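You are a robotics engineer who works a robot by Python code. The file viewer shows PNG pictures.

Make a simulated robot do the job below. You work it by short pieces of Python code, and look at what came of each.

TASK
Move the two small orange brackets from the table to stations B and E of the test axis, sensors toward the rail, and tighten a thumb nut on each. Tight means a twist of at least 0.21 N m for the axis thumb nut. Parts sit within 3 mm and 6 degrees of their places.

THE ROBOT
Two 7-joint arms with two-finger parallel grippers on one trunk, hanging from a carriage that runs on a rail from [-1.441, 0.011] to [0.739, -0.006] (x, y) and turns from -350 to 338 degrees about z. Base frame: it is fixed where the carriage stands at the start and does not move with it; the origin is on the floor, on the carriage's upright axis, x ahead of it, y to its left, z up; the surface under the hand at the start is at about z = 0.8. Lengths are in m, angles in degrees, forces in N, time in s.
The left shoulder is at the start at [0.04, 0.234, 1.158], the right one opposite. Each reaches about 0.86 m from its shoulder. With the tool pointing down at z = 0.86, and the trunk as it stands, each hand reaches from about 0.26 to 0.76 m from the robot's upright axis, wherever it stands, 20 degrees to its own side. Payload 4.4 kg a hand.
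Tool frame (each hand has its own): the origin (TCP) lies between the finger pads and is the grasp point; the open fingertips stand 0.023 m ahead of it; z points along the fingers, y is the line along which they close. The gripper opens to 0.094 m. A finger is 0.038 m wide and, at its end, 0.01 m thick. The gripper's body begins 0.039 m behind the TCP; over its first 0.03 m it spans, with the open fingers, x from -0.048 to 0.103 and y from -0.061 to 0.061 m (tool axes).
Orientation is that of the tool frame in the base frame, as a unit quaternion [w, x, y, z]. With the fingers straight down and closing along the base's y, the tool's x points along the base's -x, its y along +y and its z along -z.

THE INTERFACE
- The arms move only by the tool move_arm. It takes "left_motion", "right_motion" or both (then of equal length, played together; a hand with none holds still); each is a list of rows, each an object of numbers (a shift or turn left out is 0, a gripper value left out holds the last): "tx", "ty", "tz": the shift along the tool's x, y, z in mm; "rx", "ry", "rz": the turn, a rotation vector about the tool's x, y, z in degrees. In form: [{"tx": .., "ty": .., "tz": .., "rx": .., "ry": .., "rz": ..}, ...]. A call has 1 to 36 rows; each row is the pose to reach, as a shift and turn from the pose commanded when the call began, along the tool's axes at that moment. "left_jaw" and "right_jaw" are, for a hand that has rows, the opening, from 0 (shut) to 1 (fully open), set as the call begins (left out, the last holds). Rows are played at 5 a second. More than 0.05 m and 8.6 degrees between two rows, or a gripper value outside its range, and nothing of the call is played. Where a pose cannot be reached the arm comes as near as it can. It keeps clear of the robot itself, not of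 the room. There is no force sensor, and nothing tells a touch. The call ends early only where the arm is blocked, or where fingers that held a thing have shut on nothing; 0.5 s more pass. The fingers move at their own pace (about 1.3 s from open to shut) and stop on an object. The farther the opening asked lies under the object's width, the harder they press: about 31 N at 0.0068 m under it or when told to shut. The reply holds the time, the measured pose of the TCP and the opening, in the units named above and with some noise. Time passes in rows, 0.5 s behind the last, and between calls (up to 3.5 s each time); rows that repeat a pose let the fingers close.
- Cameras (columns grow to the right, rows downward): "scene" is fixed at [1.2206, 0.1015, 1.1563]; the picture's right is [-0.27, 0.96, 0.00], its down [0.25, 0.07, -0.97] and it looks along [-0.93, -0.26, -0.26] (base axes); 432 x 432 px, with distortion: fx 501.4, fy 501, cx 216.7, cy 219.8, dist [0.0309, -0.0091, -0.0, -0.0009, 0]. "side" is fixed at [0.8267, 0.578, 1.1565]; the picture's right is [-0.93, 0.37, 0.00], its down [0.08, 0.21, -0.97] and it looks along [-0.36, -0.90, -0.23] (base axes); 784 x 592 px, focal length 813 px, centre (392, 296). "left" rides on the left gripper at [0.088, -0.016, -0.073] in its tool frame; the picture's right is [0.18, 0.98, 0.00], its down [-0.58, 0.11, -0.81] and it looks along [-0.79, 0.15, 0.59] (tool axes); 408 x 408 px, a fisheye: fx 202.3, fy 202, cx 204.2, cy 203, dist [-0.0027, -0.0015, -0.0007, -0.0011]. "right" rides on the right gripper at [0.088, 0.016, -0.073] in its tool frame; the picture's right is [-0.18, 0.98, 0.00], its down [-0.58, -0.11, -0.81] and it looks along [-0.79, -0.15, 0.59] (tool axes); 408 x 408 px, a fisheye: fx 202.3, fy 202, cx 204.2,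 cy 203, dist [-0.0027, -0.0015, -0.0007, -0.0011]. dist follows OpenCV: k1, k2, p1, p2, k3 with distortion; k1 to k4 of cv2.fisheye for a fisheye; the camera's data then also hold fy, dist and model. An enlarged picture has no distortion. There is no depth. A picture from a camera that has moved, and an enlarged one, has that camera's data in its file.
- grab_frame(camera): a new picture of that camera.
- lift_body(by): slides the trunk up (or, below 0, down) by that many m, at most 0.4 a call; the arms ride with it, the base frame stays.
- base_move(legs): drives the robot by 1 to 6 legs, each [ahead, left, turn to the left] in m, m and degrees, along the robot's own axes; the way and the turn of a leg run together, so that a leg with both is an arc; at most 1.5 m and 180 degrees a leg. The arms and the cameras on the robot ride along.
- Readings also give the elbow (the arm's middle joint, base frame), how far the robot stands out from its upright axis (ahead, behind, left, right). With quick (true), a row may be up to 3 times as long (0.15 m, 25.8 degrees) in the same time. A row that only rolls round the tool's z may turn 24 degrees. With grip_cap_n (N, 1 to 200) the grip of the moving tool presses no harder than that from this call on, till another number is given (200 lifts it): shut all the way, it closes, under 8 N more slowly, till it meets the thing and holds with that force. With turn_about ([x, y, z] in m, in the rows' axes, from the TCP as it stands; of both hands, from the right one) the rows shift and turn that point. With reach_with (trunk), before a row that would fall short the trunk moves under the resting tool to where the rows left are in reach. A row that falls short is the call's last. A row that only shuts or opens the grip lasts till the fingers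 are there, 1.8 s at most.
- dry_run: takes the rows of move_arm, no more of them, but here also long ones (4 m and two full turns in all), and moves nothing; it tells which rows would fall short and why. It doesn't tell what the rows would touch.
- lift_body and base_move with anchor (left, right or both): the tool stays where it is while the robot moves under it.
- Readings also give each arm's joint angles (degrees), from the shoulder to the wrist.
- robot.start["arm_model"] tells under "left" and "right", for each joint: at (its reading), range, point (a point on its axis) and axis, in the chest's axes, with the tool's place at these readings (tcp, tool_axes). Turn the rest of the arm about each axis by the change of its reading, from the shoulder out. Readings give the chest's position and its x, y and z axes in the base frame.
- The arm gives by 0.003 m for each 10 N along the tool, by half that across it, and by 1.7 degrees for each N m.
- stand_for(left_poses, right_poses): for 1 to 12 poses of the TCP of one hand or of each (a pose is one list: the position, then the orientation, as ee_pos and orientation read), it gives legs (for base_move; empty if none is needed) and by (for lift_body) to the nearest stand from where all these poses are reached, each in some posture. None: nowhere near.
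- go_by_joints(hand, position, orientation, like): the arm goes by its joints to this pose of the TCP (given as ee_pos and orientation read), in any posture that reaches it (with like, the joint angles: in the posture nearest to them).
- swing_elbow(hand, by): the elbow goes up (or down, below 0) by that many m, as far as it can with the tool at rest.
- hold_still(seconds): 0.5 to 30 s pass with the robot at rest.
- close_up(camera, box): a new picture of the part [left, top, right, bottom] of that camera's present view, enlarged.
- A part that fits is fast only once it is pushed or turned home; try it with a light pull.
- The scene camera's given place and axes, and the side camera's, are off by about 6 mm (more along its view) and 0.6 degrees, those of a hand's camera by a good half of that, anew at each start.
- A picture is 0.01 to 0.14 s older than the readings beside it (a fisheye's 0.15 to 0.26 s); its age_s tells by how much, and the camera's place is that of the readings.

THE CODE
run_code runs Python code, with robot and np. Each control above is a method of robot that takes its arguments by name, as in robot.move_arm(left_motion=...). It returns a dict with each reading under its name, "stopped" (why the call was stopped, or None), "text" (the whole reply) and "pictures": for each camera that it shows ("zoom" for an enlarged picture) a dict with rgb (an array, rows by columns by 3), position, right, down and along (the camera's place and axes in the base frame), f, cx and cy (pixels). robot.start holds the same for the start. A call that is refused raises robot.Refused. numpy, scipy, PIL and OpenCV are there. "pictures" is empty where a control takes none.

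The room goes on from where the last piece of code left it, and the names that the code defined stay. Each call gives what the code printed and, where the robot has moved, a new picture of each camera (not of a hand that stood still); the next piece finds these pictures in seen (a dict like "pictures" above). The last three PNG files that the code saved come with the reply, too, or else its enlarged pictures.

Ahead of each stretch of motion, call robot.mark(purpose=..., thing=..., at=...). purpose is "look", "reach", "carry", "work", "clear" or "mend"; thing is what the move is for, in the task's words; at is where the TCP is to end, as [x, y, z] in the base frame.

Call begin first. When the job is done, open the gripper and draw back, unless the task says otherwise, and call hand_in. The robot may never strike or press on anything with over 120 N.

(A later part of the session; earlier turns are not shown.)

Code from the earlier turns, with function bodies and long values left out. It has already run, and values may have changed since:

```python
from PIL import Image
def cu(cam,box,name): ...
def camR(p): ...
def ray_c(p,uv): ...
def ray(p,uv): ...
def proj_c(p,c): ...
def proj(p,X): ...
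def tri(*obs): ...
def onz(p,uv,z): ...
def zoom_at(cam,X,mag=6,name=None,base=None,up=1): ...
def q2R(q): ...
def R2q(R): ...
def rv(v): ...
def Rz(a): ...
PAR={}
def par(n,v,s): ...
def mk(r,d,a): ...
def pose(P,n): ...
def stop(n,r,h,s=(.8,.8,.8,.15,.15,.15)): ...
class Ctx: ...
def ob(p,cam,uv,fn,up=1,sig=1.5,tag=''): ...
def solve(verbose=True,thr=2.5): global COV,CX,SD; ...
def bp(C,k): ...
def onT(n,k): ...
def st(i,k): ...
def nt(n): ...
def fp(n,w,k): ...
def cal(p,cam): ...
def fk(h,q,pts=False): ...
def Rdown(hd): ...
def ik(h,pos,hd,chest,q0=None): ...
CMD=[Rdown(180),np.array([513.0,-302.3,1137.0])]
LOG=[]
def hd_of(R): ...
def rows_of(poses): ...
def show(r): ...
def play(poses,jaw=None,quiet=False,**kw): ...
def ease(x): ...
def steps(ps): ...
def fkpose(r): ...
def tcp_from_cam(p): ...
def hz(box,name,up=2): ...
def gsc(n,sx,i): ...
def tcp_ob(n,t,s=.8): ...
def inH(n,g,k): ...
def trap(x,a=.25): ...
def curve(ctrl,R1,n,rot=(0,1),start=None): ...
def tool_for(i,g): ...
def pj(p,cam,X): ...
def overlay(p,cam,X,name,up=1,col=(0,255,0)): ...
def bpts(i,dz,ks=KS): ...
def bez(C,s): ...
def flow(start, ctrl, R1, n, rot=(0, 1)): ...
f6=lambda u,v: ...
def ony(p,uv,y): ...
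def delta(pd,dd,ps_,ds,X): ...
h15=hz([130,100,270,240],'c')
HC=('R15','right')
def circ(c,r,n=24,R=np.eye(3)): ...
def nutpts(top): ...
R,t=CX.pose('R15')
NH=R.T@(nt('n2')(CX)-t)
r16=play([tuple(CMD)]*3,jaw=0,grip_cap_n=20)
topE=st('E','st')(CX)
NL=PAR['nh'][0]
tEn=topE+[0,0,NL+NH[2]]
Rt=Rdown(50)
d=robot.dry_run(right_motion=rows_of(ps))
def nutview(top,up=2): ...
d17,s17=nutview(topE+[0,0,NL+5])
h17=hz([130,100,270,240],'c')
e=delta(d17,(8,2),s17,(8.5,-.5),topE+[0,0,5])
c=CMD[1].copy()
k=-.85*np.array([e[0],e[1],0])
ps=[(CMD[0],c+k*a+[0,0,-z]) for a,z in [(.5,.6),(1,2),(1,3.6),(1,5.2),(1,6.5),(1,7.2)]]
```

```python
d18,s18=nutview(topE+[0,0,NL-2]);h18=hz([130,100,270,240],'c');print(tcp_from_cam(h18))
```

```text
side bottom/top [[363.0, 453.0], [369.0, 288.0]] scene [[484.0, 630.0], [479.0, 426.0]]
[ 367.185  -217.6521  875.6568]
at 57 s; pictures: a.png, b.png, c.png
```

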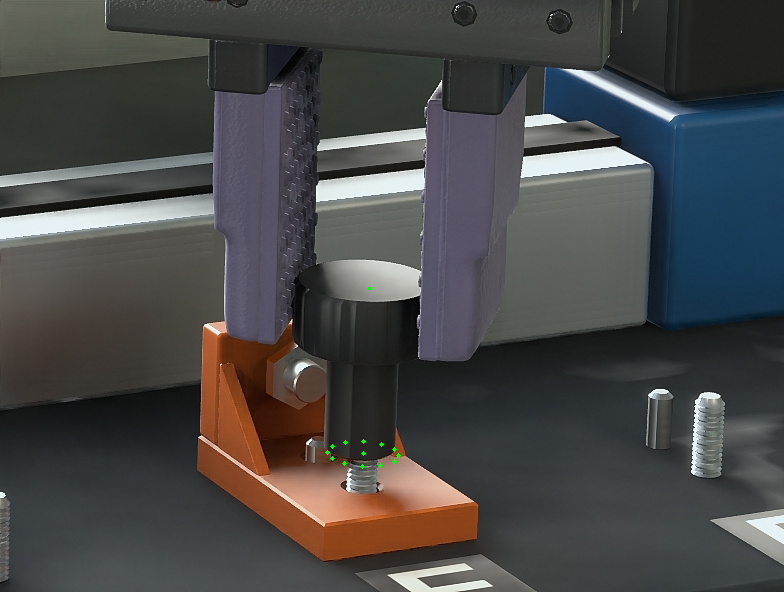

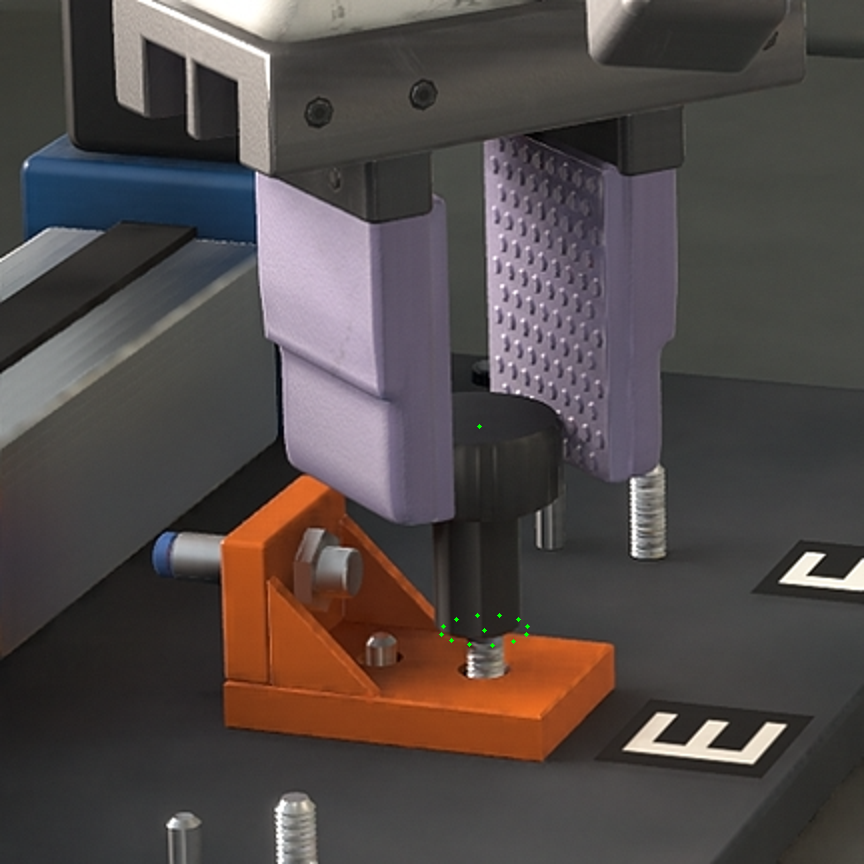

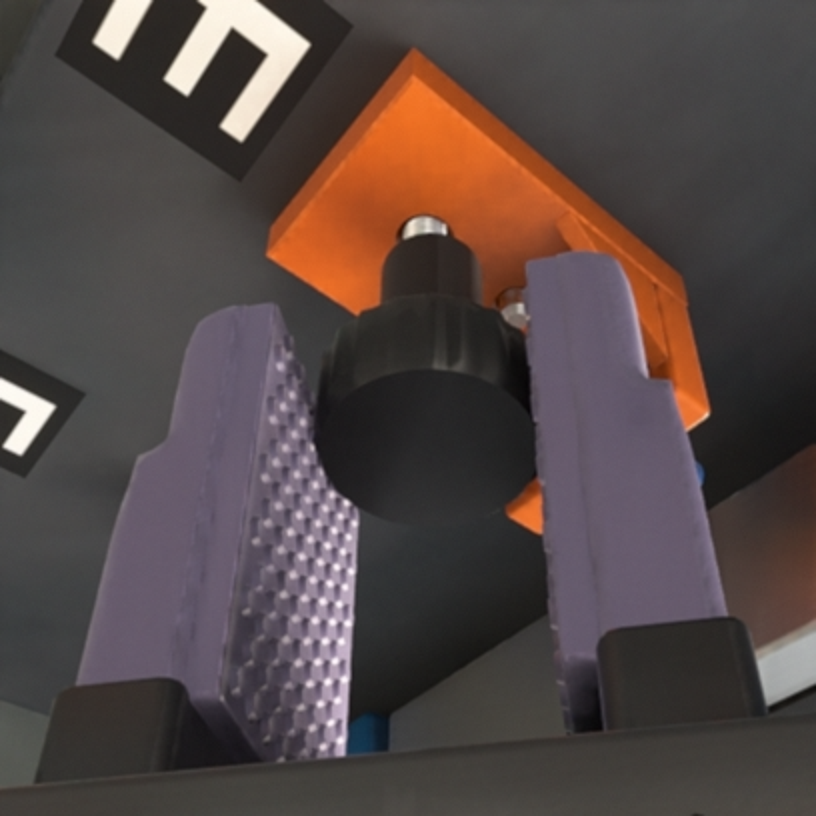

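```python
e=delta(d18,(-3,-6.5),s18,(-6,-5),topE+[0,0,-2]);print(e)
c=CMD[1].copy();k=-.6*np.array([e[0],e[1],0])
r19=play([(CMD[0],c+k*a+[0,0,-z]) for a,z in [(1,.6),(1,1.6),(1,2.4)]])
```

```text
[ 0.2139 -0.9338  0.9295]
t 58.1 stop None | cmd [ 367.3 -218.2  872.8] 50.0 | err [-0.6 -1.2  0.8] [0.06 0.15 0.05] | w 0.0267 | q [60.8, 31.5, -129.4, 87.6, 53.3, -39.8, -146.6] chest [-0.0001, 0.0002, 1.4771]
at 58 s; pictures: scene, side
```

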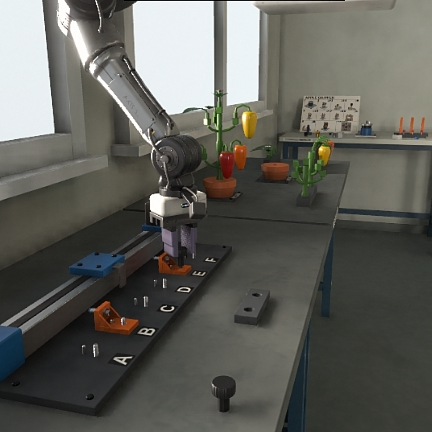

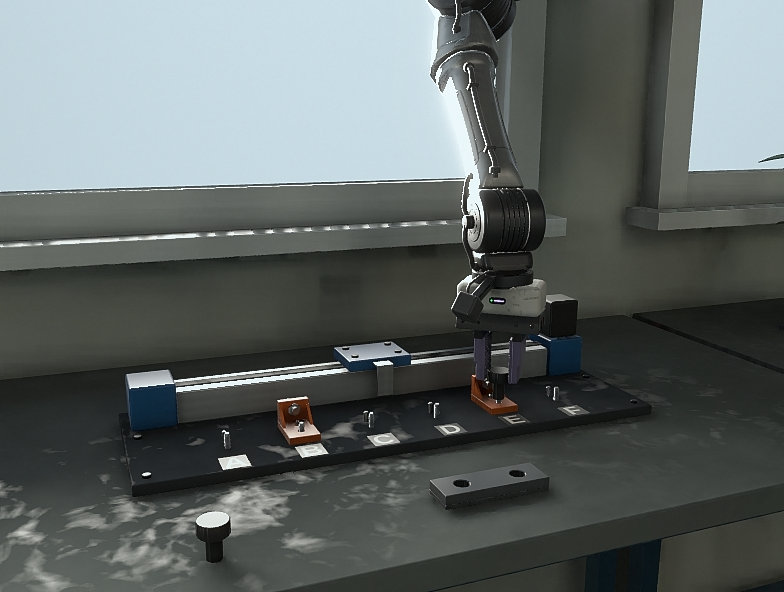

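```python
d19,s19=nutview(topE+[0,0,NL-2]);h19=hz([130,100,270,240],'c');print(tcp_from_cam(h19))
```

```text
side bottom/top [[363.0, 453.0], [369.0, 288.0]] scene [[484.0, 630.0], [479.0, 426.0]]
[ 367.3683 -218.6936  874.56  ]
at 58 s; pictures: a.png, b.png, c.png
```

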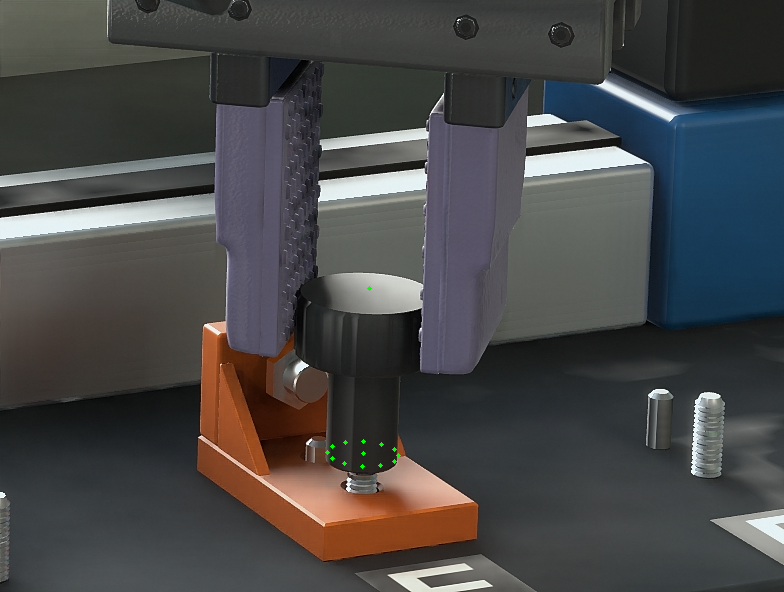

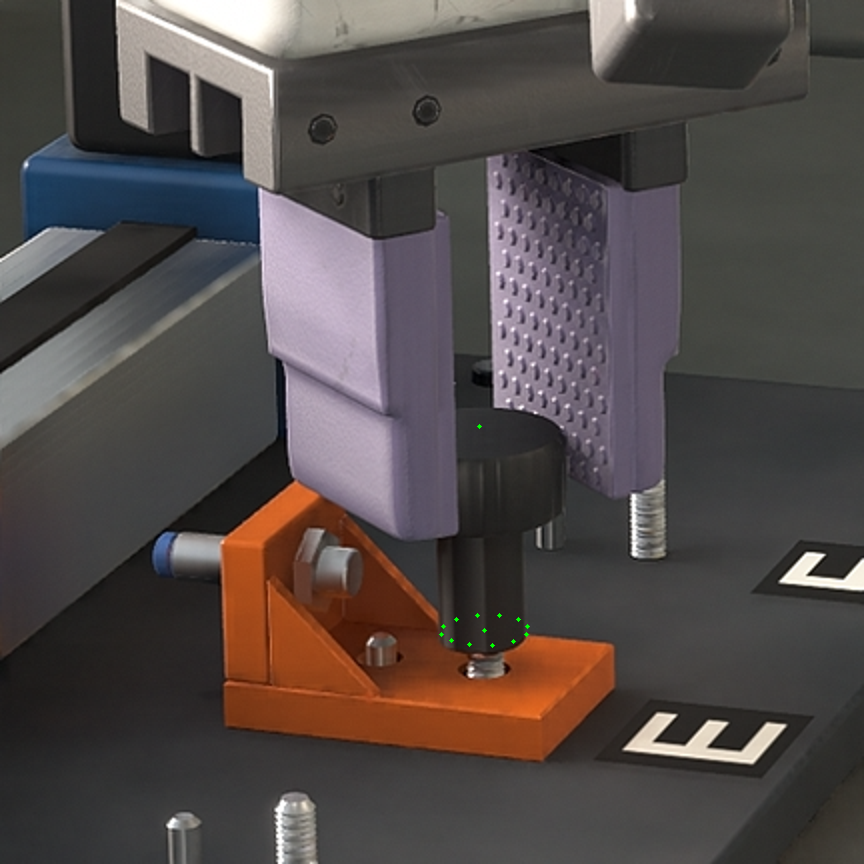

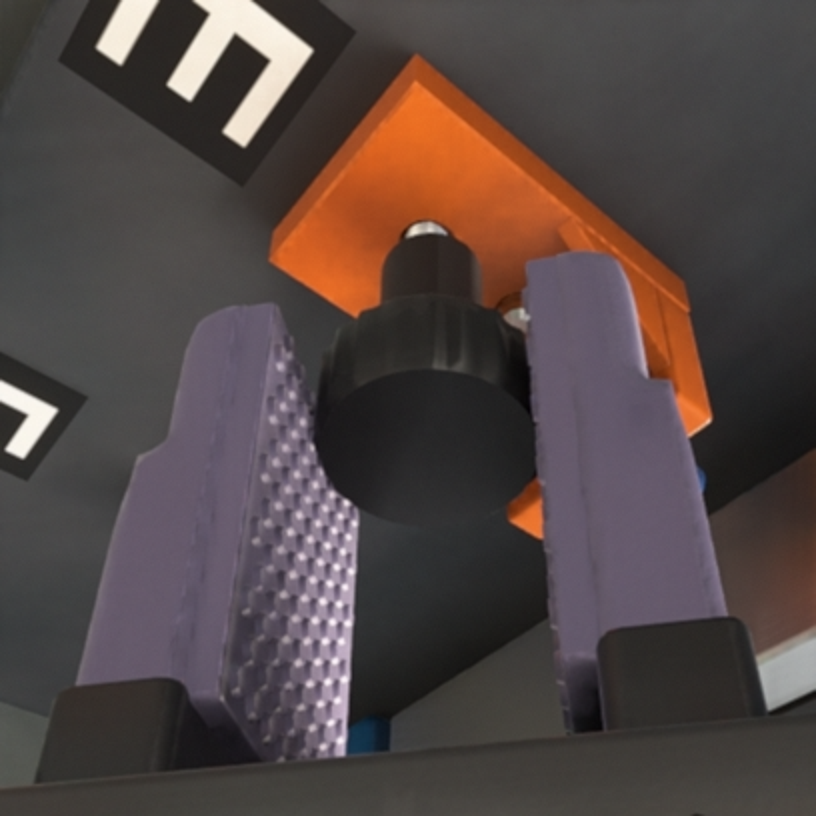

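```python
def turn(deg,dz=0,jaw=None,step=23,lead=0,dxy=(0,0),zfrac=1.,**kw):
    # deg>0: clockwise seen from above; dz>0: down
    n=int(np.ceil(abs(deg)/step))+1;w=np.ones(n);w[0]=w[-1]=.5;f=np.concatenate([np.zeros(lead),np.cumsum(w)/w.sum()])
    d=CMD[0].T@np.array([dxy[0],dxy[1],-dz],float)
    rows=[dict(rz=float(deg*a),**(dict(zip(('tx','ty','tz'),map(float,d*min(1,a/zfrac)))) if np.abs(d).max()>0 else {})) for a in f]
    if jaw is not None: kw['right_jaw']=jaw
    r=robot.move_arm(right_motion=rows,**kw)
    CMD[1]=CMD[1]+CMD[0]@d;CMD[0]=CMD[0]@Rz(deg)
    LOG.append((CMD[0].copy(),CMD[1].copy(),{k:v for k,v in r.items() if k!='pictures'}));show(r)
    if r['stopped']: print(r['text'])
    return r
robot.mark(purpose='work',thing='thumb nut',at=list((CMD[1]-[0,0,4])/1000))
try:
    r20=turn(305,2.5,dxy=(0,.3),zfrac=.6);print(r20['right_elbow'],r20['stands out'])
except robot.Refused as ex: print('refused',ex)
```

```text
t 61.4 stop None | cmd [ 367.3 -217.9  870.3] 105.0 | err [0.2 0.4 1.3] [ 0.16  0.02 -0.05] | w 0.0267 | q [9.9, 29.3, -46.0, 87.0, 28.6, -74.2, 113.7] chest [0.0006, 0.0012, 1.4793]
[0.1184, -0.396, 1.1494] [0.582, 0.094, 0.432, 0.482]
at 61 s; pictures: scene, right, side
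```

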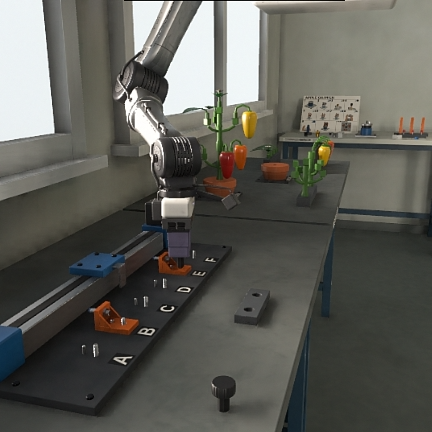

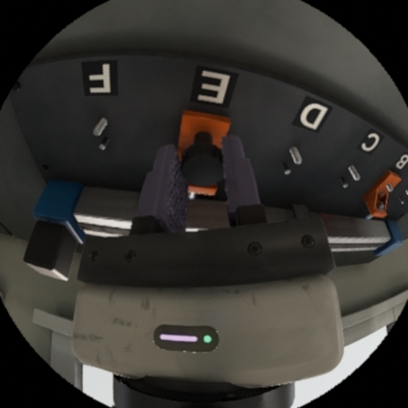

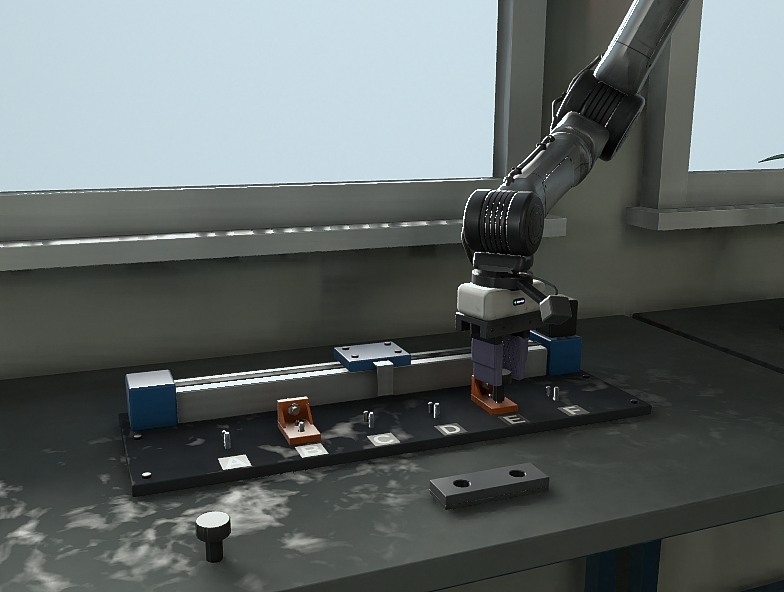

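```python
seatE=st('E','sb')(CX)+[0,0,PAR['bg'][3]+NL]
d20,s20=nutview(seatE);h20=hz([130,100,270,240],'c');print(tcp_from_cam(h20))
```

```text
side bottom/top [[367.0, 456.0], [373.0, 291.0]] scene [[485.0, 633.0], [480.0, 430.0]]
[ 368.289  -218.2778  871.255 ]
at 61 s; pictures: a.png, b.png, c.png
```

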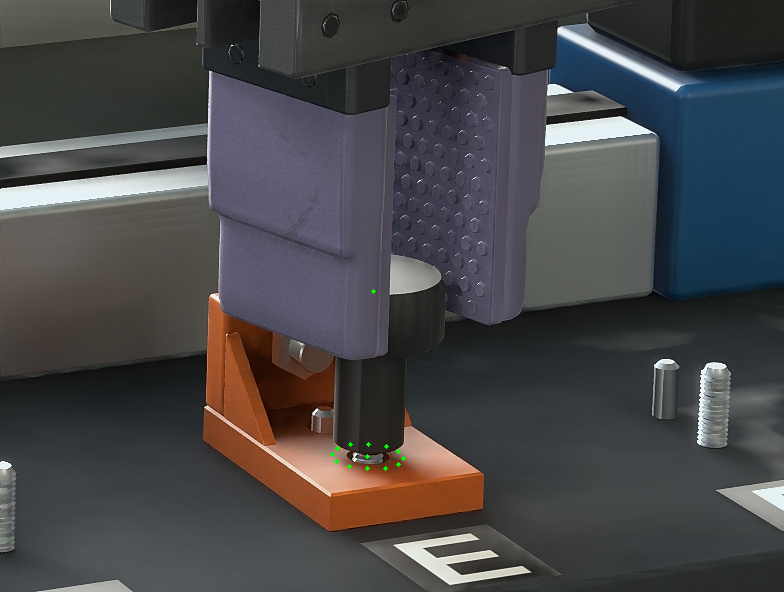

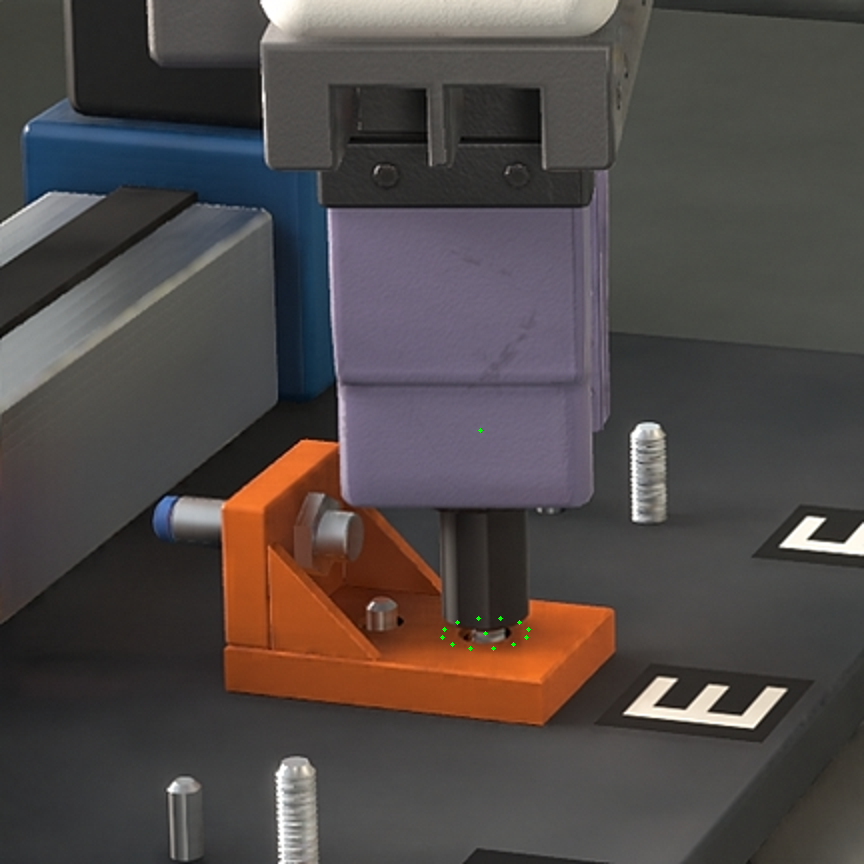

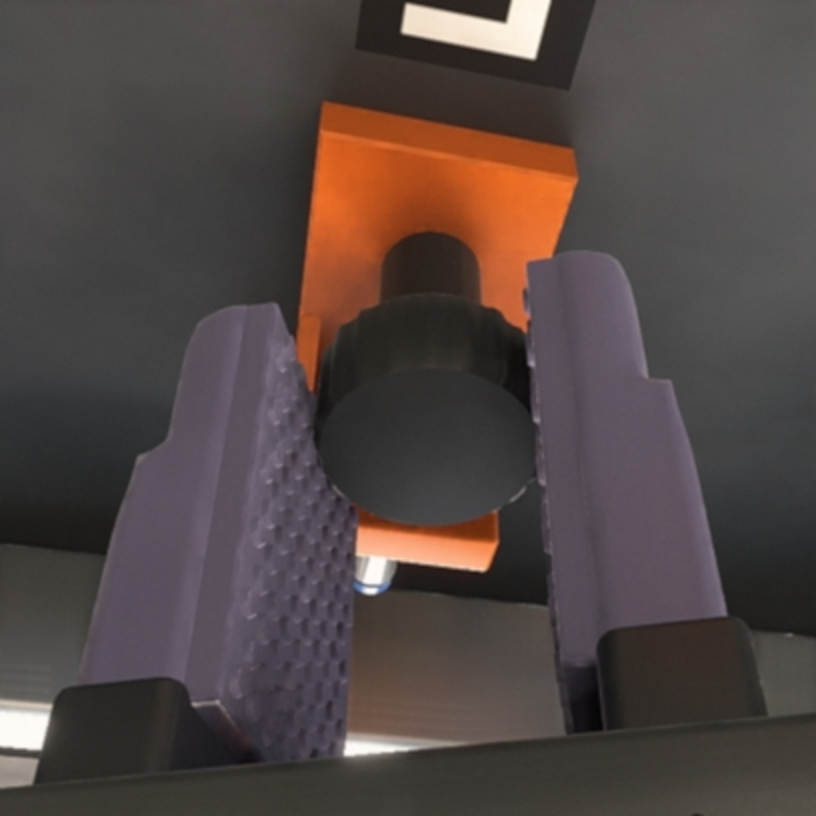

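```python
print([l for l in r20['text'].split('\n') if 'allow' in l])
r21=turn(-315,0,jaw=.39,lead=2);print(r21['right_elbow'],r21['stands out'],[l for l in r21['text'].split('\n') if 'allow' in l])
def gapview(seat,name='a'):
    d=zoom_at('side',(seat+[0,0,-5])/1000,6);b=seat-[0,0,NL];u,v=pj(d,'side',b)[0];sc_=(pj(d,'side',b)[0]-pj(d,'side',b+[0,0,1])[0])[1]
    im=d['rgb'].astype(float);red=im[...,0]-im[...,2];C=pj(d,'side',circ(b,6.9,200));C=C[C[:,1]>v-1];g=[]
    for du in list(range(-30,-23))+list(range(25,31)):
        x=int(round(u+du));y0=C[np.argmin(abs(C[:,0]-x-.5))][1];col=red[int(y0)-32:int(y0)+10,x];th=.3*col[-3:].mean()
        k=np.where(col<th)[0]
        if len(k): k=k[-1];g.append((y0-(int(y0)-32+k+.5+(th-col[k])/(col[k+1]-col[k])))/sc_)
    print('gap mm',np.round(np.mean(g),2),np.round(g,1))
    Image.fromarray(d['rgb'][int(v)-215:int(v)+85,int(u)-180:int(u)+150]).resize((990,900),Image.BICUBIC).save(name+'.png');return d
d21=gapview(seatE)
```

```text
["right joints allow a turn about the tool's z of: [100.0, -340.0]"]
t 65.5 stop None | cmd [ 367.3 -217.9  870.3] 60.0 | err [ 0.3 -0.8  0.8] [ 0.06 -0.1   0.26] | w 0.0363 | q [61.6, 30.0, -131.8, 86.6, 53.5, -38.0, -155.4] chest [0.0006, 0.001, 1.4797]
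[0.3274, -0.3998, 1.3026] [0.582, 0.094, 0.432, 0.486] ["right joints allow a turn about the tool's z of: [360.0, -30.0]"]
gap mm 3.32 [3.6 3.6 3.6 3.5 3.5 3.5 3.4 3.  3.  3.  3.  3.1 3.1]
at 65 s; pictures: scene, right, side, a.png
```

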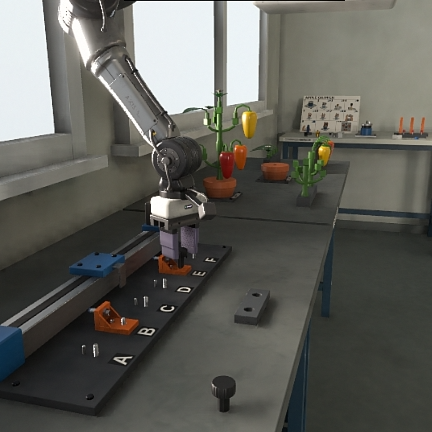

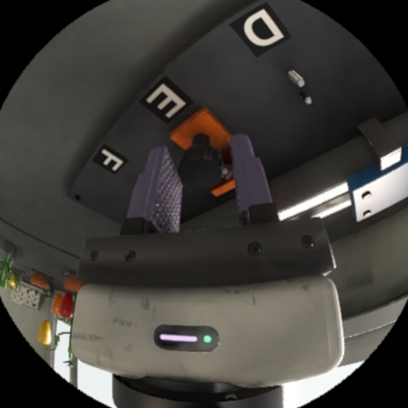

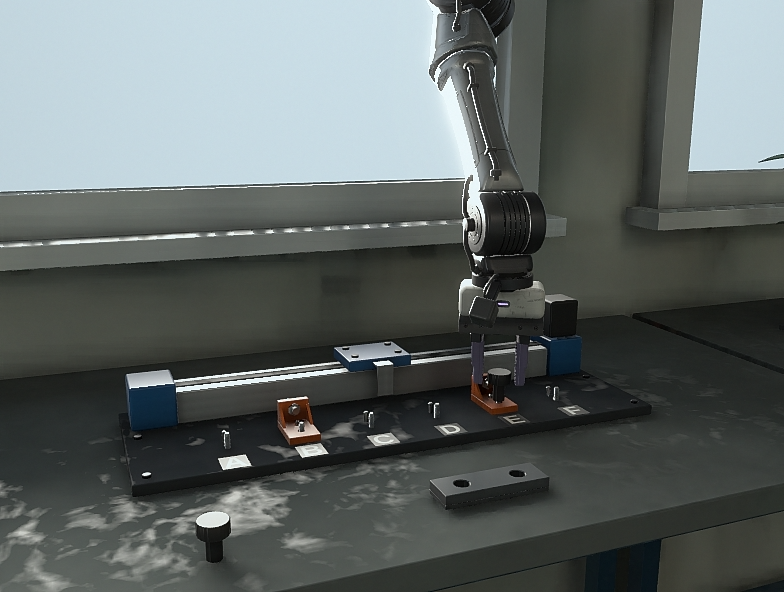

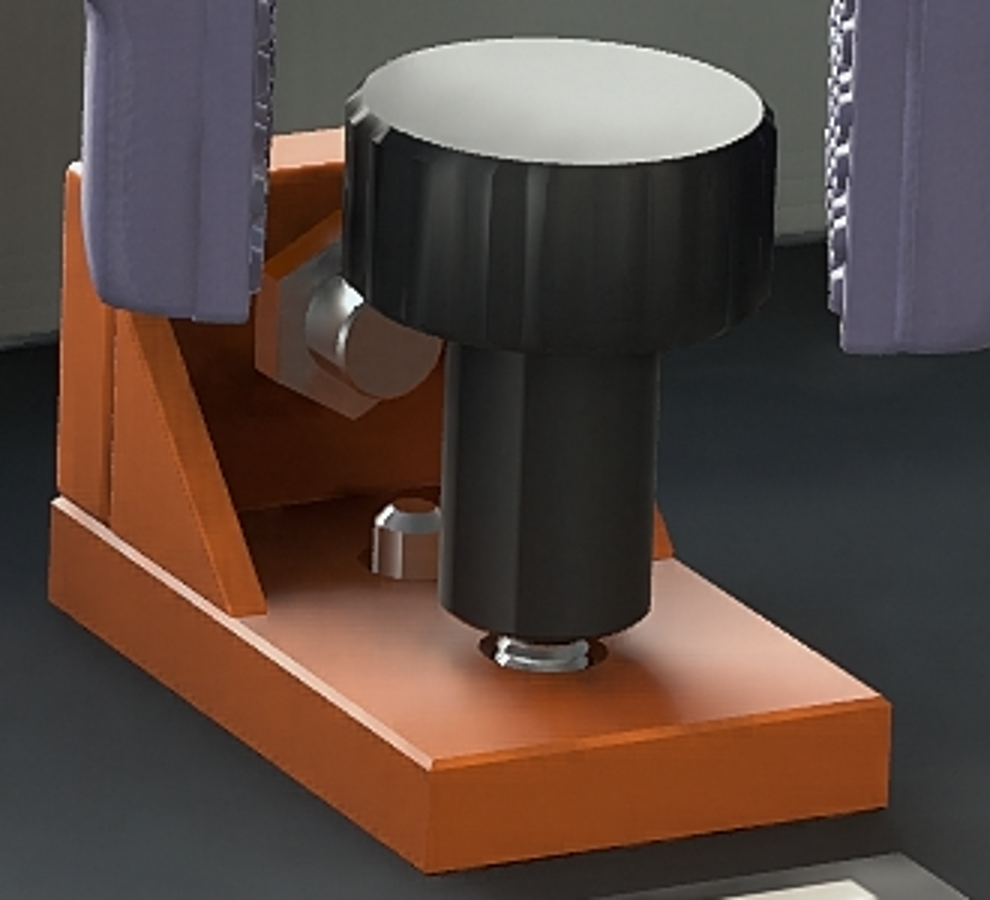

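```python
play([tuple(CMD)],jaw=0)
r22=turn(360,1.2);print(r22['right_elbow'],r22['stands out'])
```

```text
t 66.5 stop None | cmd [ 367.3 -217.9  870.3] 60.0 | err [-0.1 -0.4  0.8] [ 0.2   0.11 -0.25] | w 0.0265 | q [61.5, 30.1, -131.7, 86.6, 53.6, -38.0, -155.1] chest [0.0005, 0.0012, 1.4797]
t 70.5 stop None | cmd [ 367.3 -217.9  869.1] 60.0 | err [-0.  -0.2  0.5] [ 0.1   0.06 -0.25] | w 0.0265 | q [3.9, 22.5, -33.3, 86.4, 21.4, -77.9, 149.7] chest [0.0008, 0.0012, 1.4798]
[0.0884, -0.3614, 1.13] [0.583, 0.094, 0.432, 0.443]
at 70 s; pictures: scene, right, side
```

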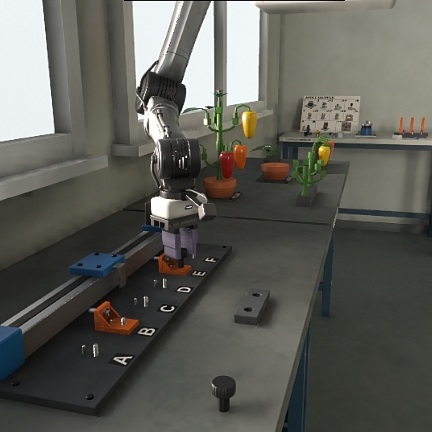

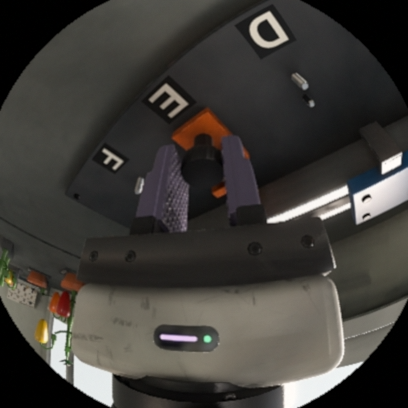

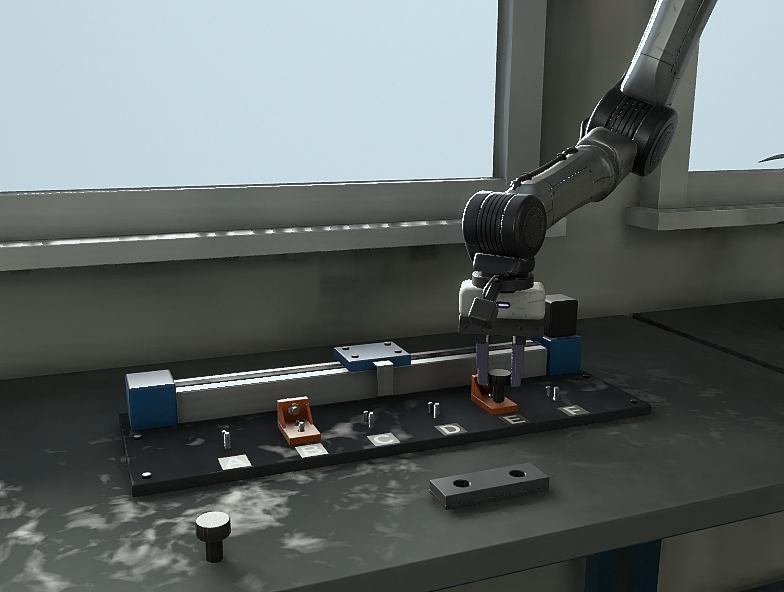

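```python
d22=gapview(seatE);h22=hz([160,120,250,210],'c')
```

```text
gap mm 2.31 [2.5 2.5 2.5 2.4 2.4 2.4 2.4 2.2 2.2 2.2 2.2 2.2 2.1]
at 70 s; pictures: a.png, c.png
```

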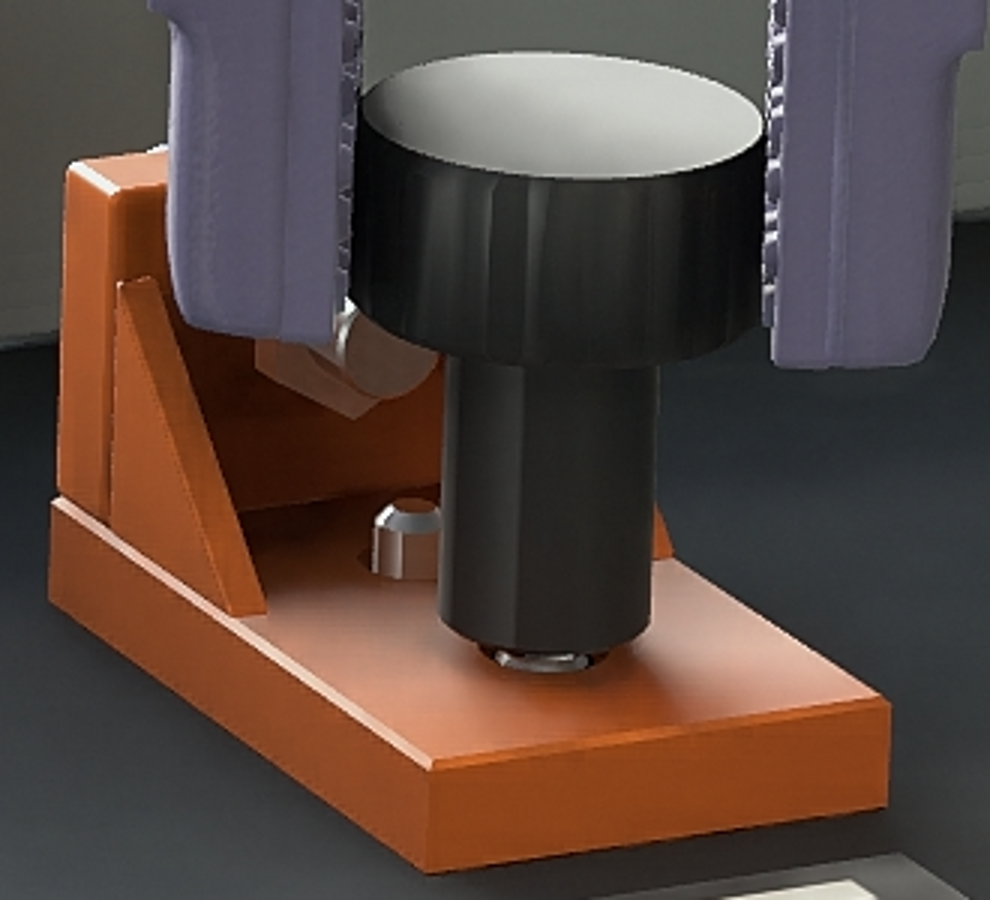

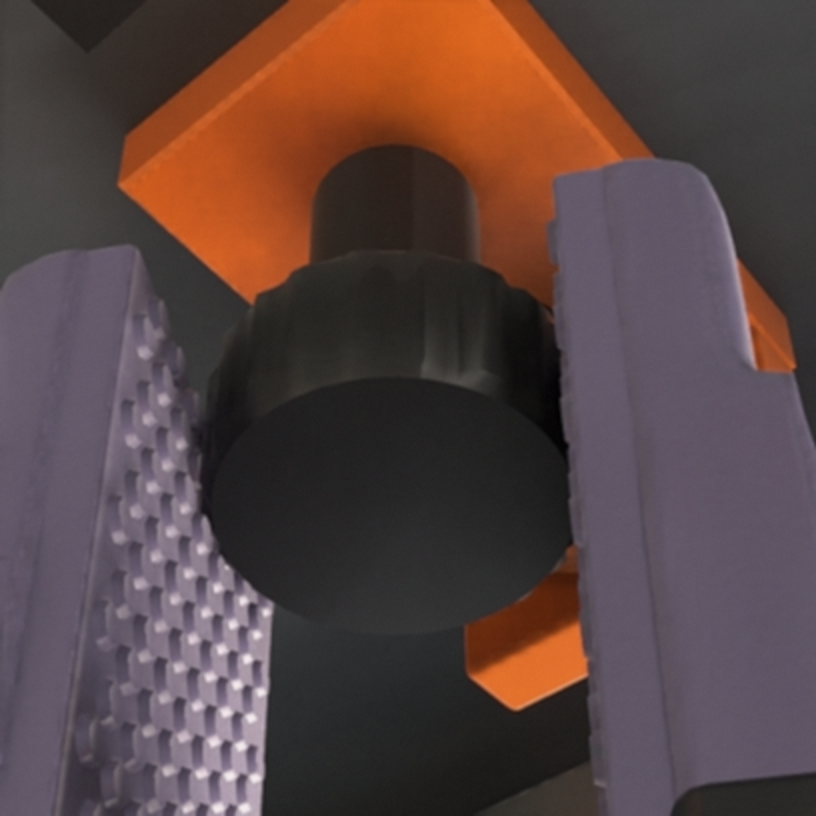

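```python
def stroke(deg,up=1.,down=1.,back=None,**kw):
    r=turn(-(back or deg),-up,jaw=.39,lead=2);assert not r['stopped']
    play([tuple(CMD)],jaw=0,**kw)
    r=turn(deg,down);print(r['right_elbow'],r['stands out']);return r
r23=stroke(360)
```

```text
t 75.4 stop None | cmd [ 367.3 -217.9  870.1] 60.0 | err [-1.3  0.5  0.3] [ 0.31 -0.08  0.1 ] | w 0.0367 | q [62.0, 29.8, -132.7, 86.8, 53.1, -37.3, -154.2] chest [0.0006, 0.001, 1.4795]
t 76.5 stop None | cmd [ 367.3 -217.9  870.1] 60.0 | err [-1.2  0.5  0.3] [0.1  0.06 0.16] | w 0.0267 | q [62.1, 29.7, -132.8, 86.7, 53.6, -37.4, -154.6] chest [0.0006, 0.001, 1.4795]
t 80.3 stop None | cmd [ 367.3 -217.9  869.1] 60.0 | err [ 1.1 -1.  -0. ] [-0.31  0.08 -0.1 ] | w 0.0267 | q [4.0, 22.5, -33.4, 86.4, 21.3, -78.1, 149.8] chest [0.0004, 0.0009, 1.4792]
[0.0905, -0.3632, 1.1281] [0.582, 0.094, 0.432, 0.443]
at 80 s; pictures: scene, side
```

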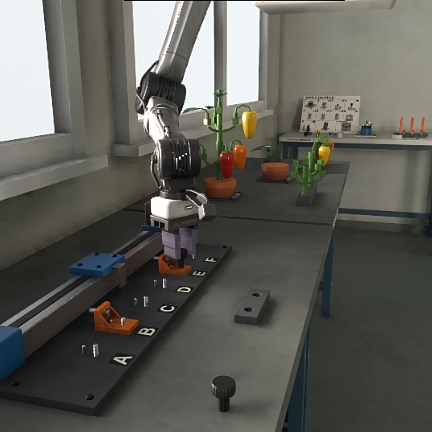

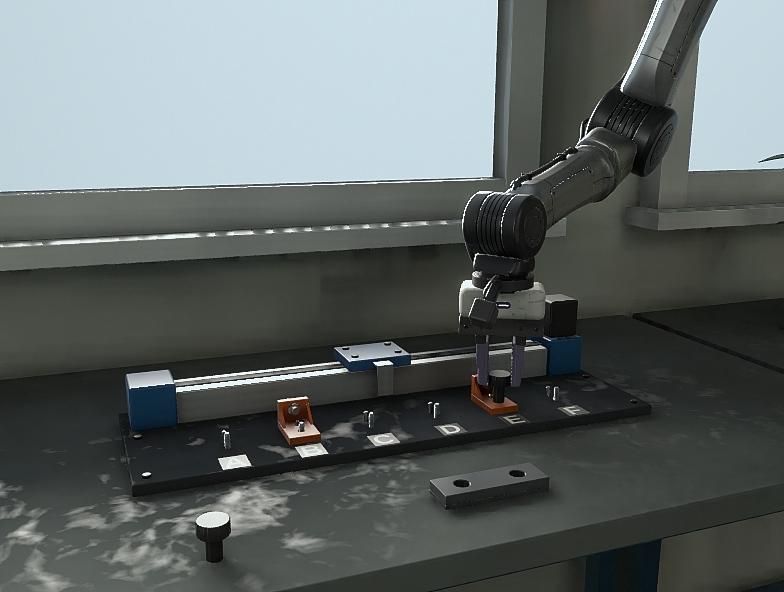

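```python
d23=gapview(seatE);h23=hz([160,120,250,210],'c')
```

```text
gap mm 1.3 [1.4 1.4 1.4 1.4 1.3 1.4 1.3 1.2 1.2 1.2 1.2 1.2 1.2]
at 80 s; pictures: a.png, c.png
```

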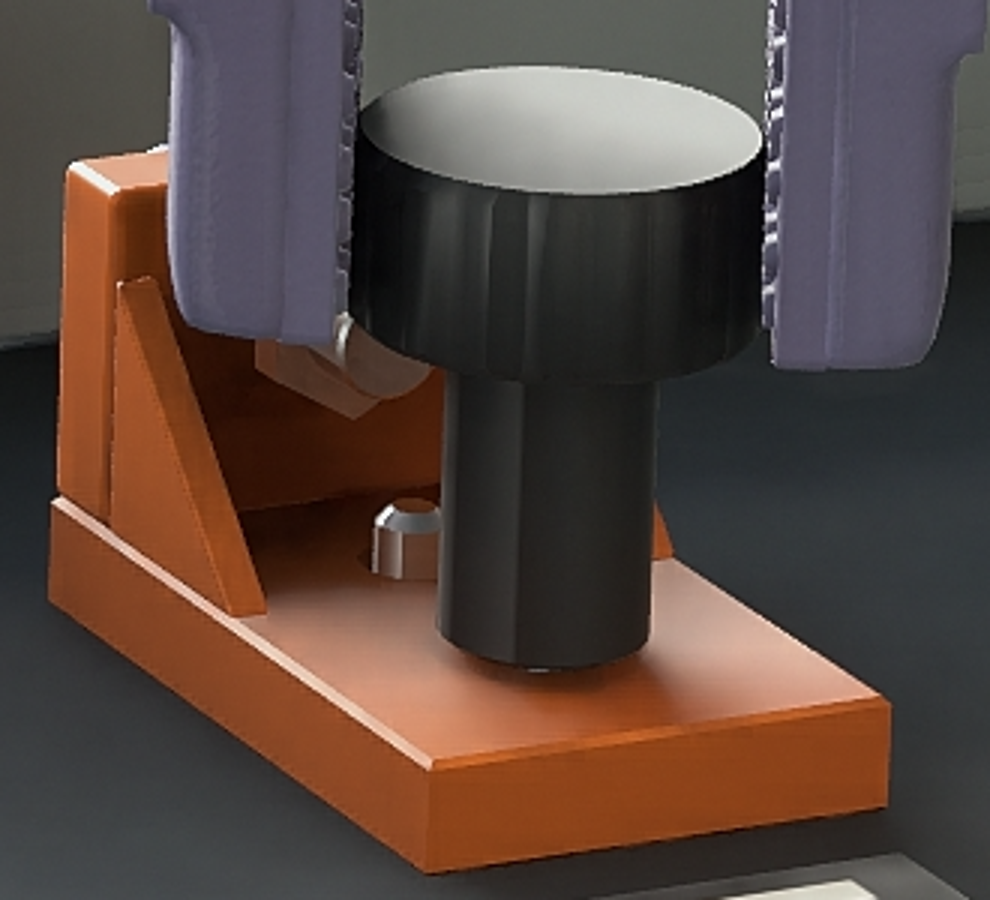

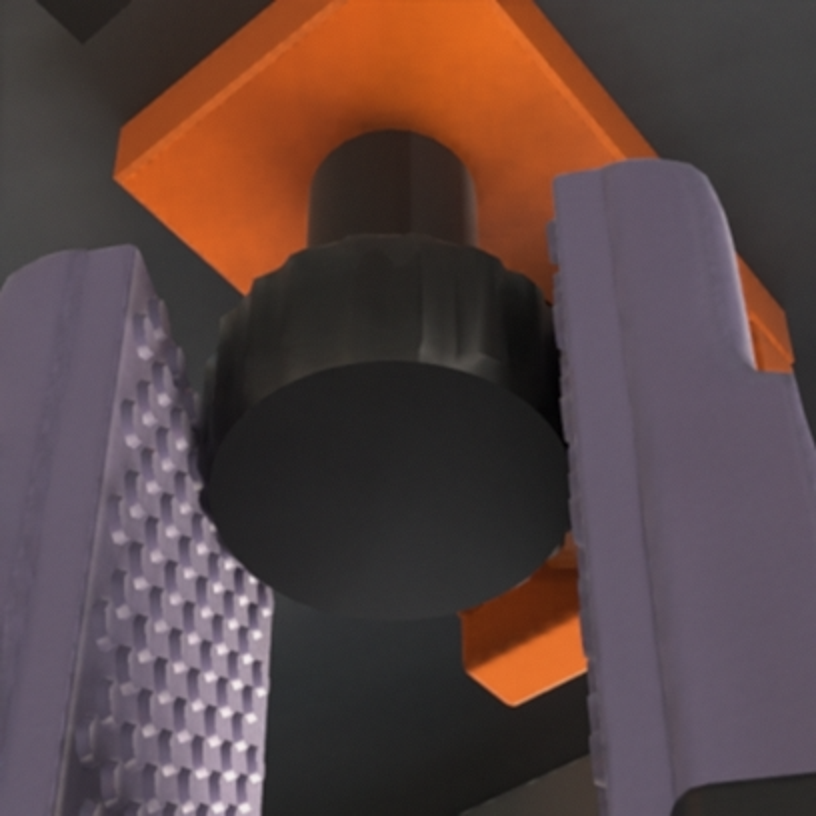

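```python
r24=stroke(360)
```

```text
t 85.1 stop None | cmd [ 367.3 -217.9  870.1] 60.0 | err [0.8 0.1 0.8] [0.14 0.21 0.26] | w 0.0365 | q [61.9, 29.8, -132.4, 86.6, 54.0, -37.8, -155.2] chest [0.0006, 0.001, 1.4794]
t 86.2 stop None | cmd [ 367.3 -217.9  870.1] 60.0 | err [0.6 0.3 0.8] [-0.02  0.26  0.26] | w 0.0266 | q [61.9, 29.8, -132.4, 86.6, 54.1, -37.8, -155.2] chest [0.0006, 0.001, 1.4794]
t 90.0 stop None | cmd [ 367.3 -217.9  869.1] 60.0 | err [-0.8  0.1  1.1] [-0.11  0.2  -0.41] | w 0.0266 | q [3.8, 22.3, -32.8, 86.6, 21.2, -78.4, 149.7] chest [-0.0005, 0.0006, 1.477]
[0.0885, -0.3614, 1.125] [0.582, 0.094, 0.432, 0.441]
at 90 s; pictures: scene, side
```

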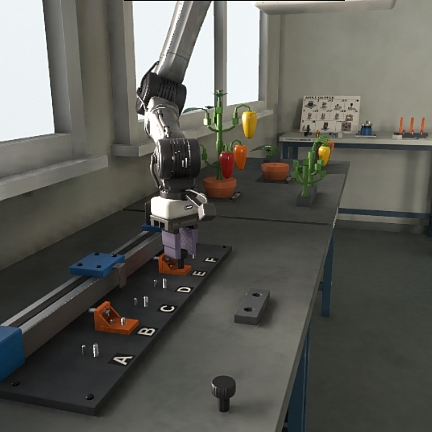

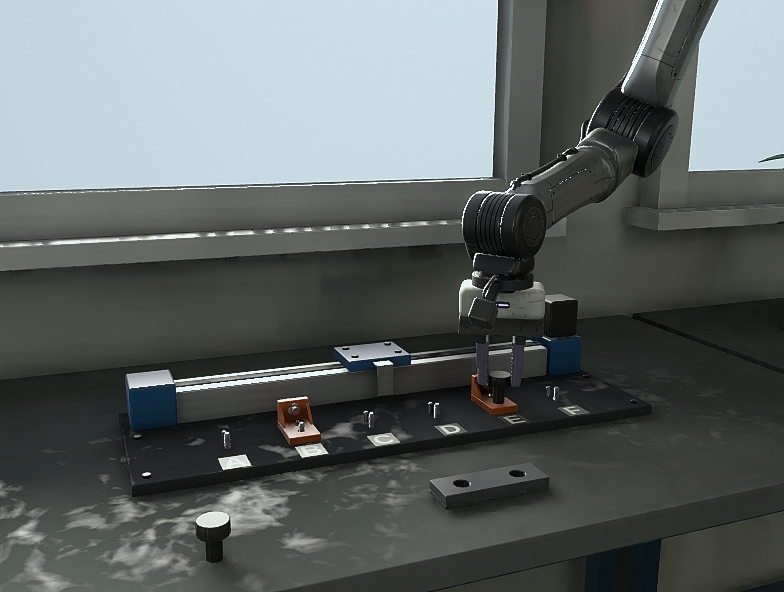

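```python
d24=gapview(seatE);h24=hz([160,120,250,210],'c')
```

```text
gap mm 0.35 [0.5 0.5 0.5 0.4 0.4 0.4 0.4 0.2 0.2 0.2 0.3 0.4 0.4]
at 90 s; pictures: a.png, c.png
```

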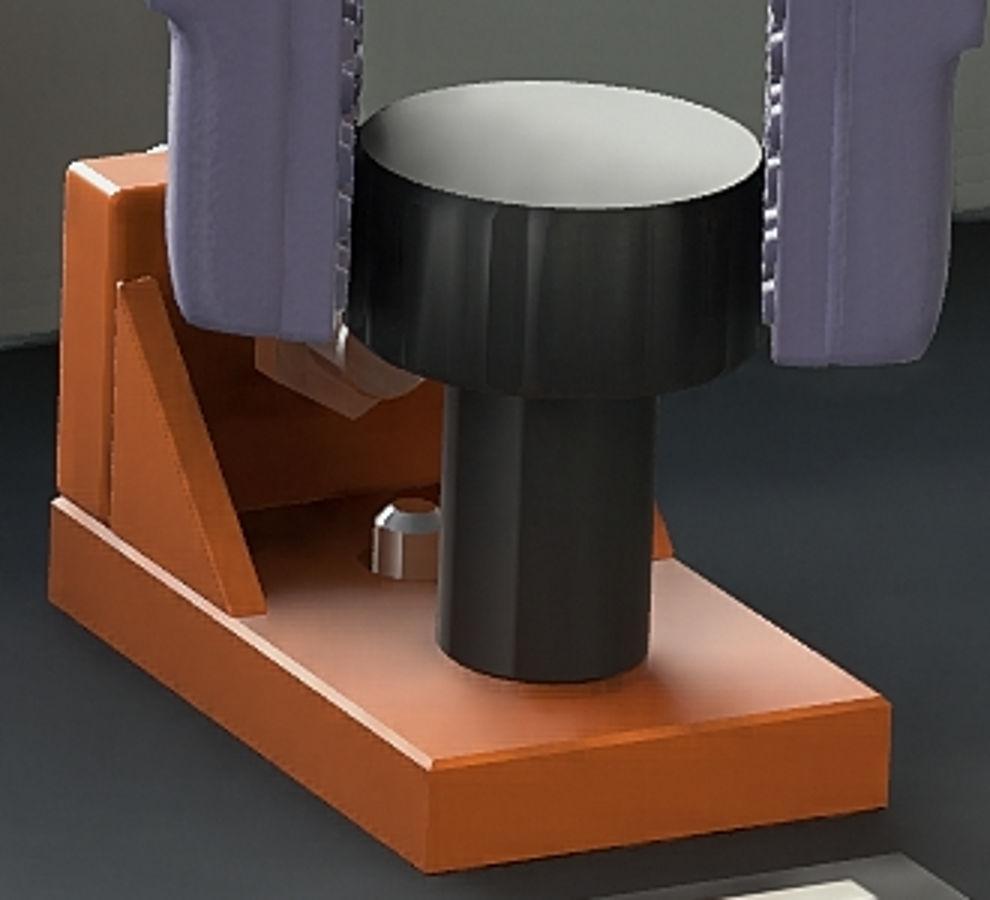

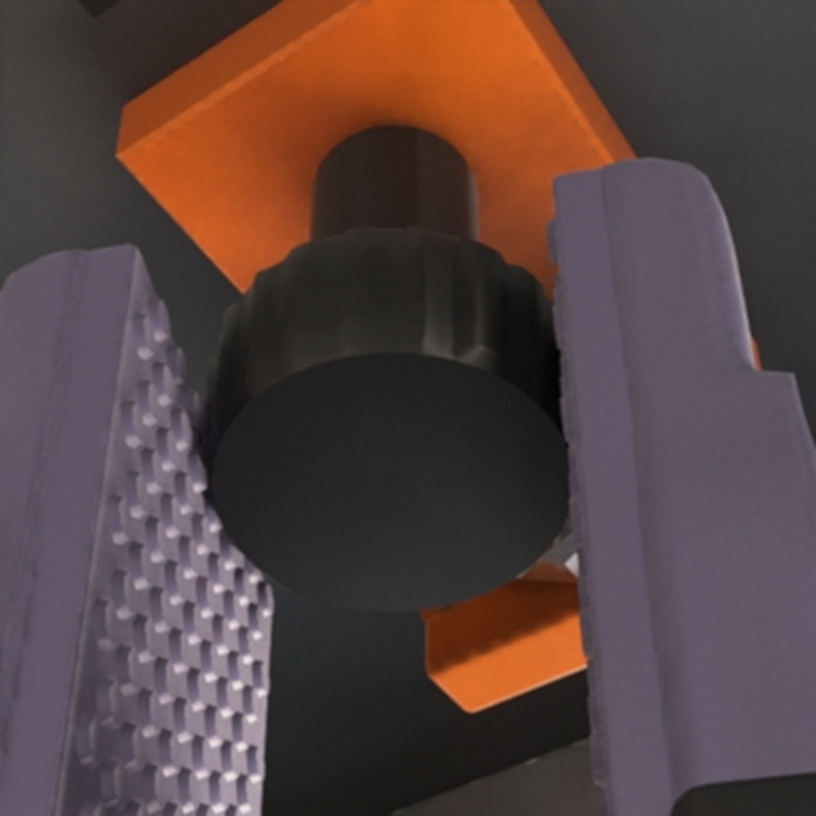

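```python
r=turn(-180,0,jaw=.39,lead=2);assert not r['stopped']
play([tuple(CMD)],jaw=0)
h25a=hz([160,120,250,210],'b')
r25=turn(180,.4,step=15);print([l for l in r25['text'].split('\n') if 'allow' in l])
```

```text
t 93.1 stop None | cmd [ 367.3 -217.9  869.1] 240.0 | err [-1.1  0.2  1. ] [ 0.11 -0.2   0.  ] | w 0.0366 | q [32.4, 38.0, -84.1, 86.7, 42.4, -59.9, -0.5] chest [-0.0004, 0.0005, 1.4775]
t 94.1 stop None | cmd [ 367.3 -217.9  869.1] 240.0 | err [-1.1 -0.1  1. ] [-0.04 -0.16  0.26] | w 0.0267 | q [32.4, 38.0, -84.0, 86.7, 42.4, -59.9, -0.6] chest [-0.0004, 0.0005, 1.4775]
t 97.5 stop None | cmd [ 367.3 -217.9  868.7] 60.0 | err [-0.1  0.   1.8] [ 0.16 -0.04  0.1 ] | w 0.0261 | q [3.8, 22.6, -33.2, 86.5, 21.5, -77.9, 149.3] chest [-0.0006, 0.0004, 1.4774]
["right joints allow a turn about the tool's z of: [60.0, -360.0]"]
at 98 s; pictures: scene, side, b.png
```

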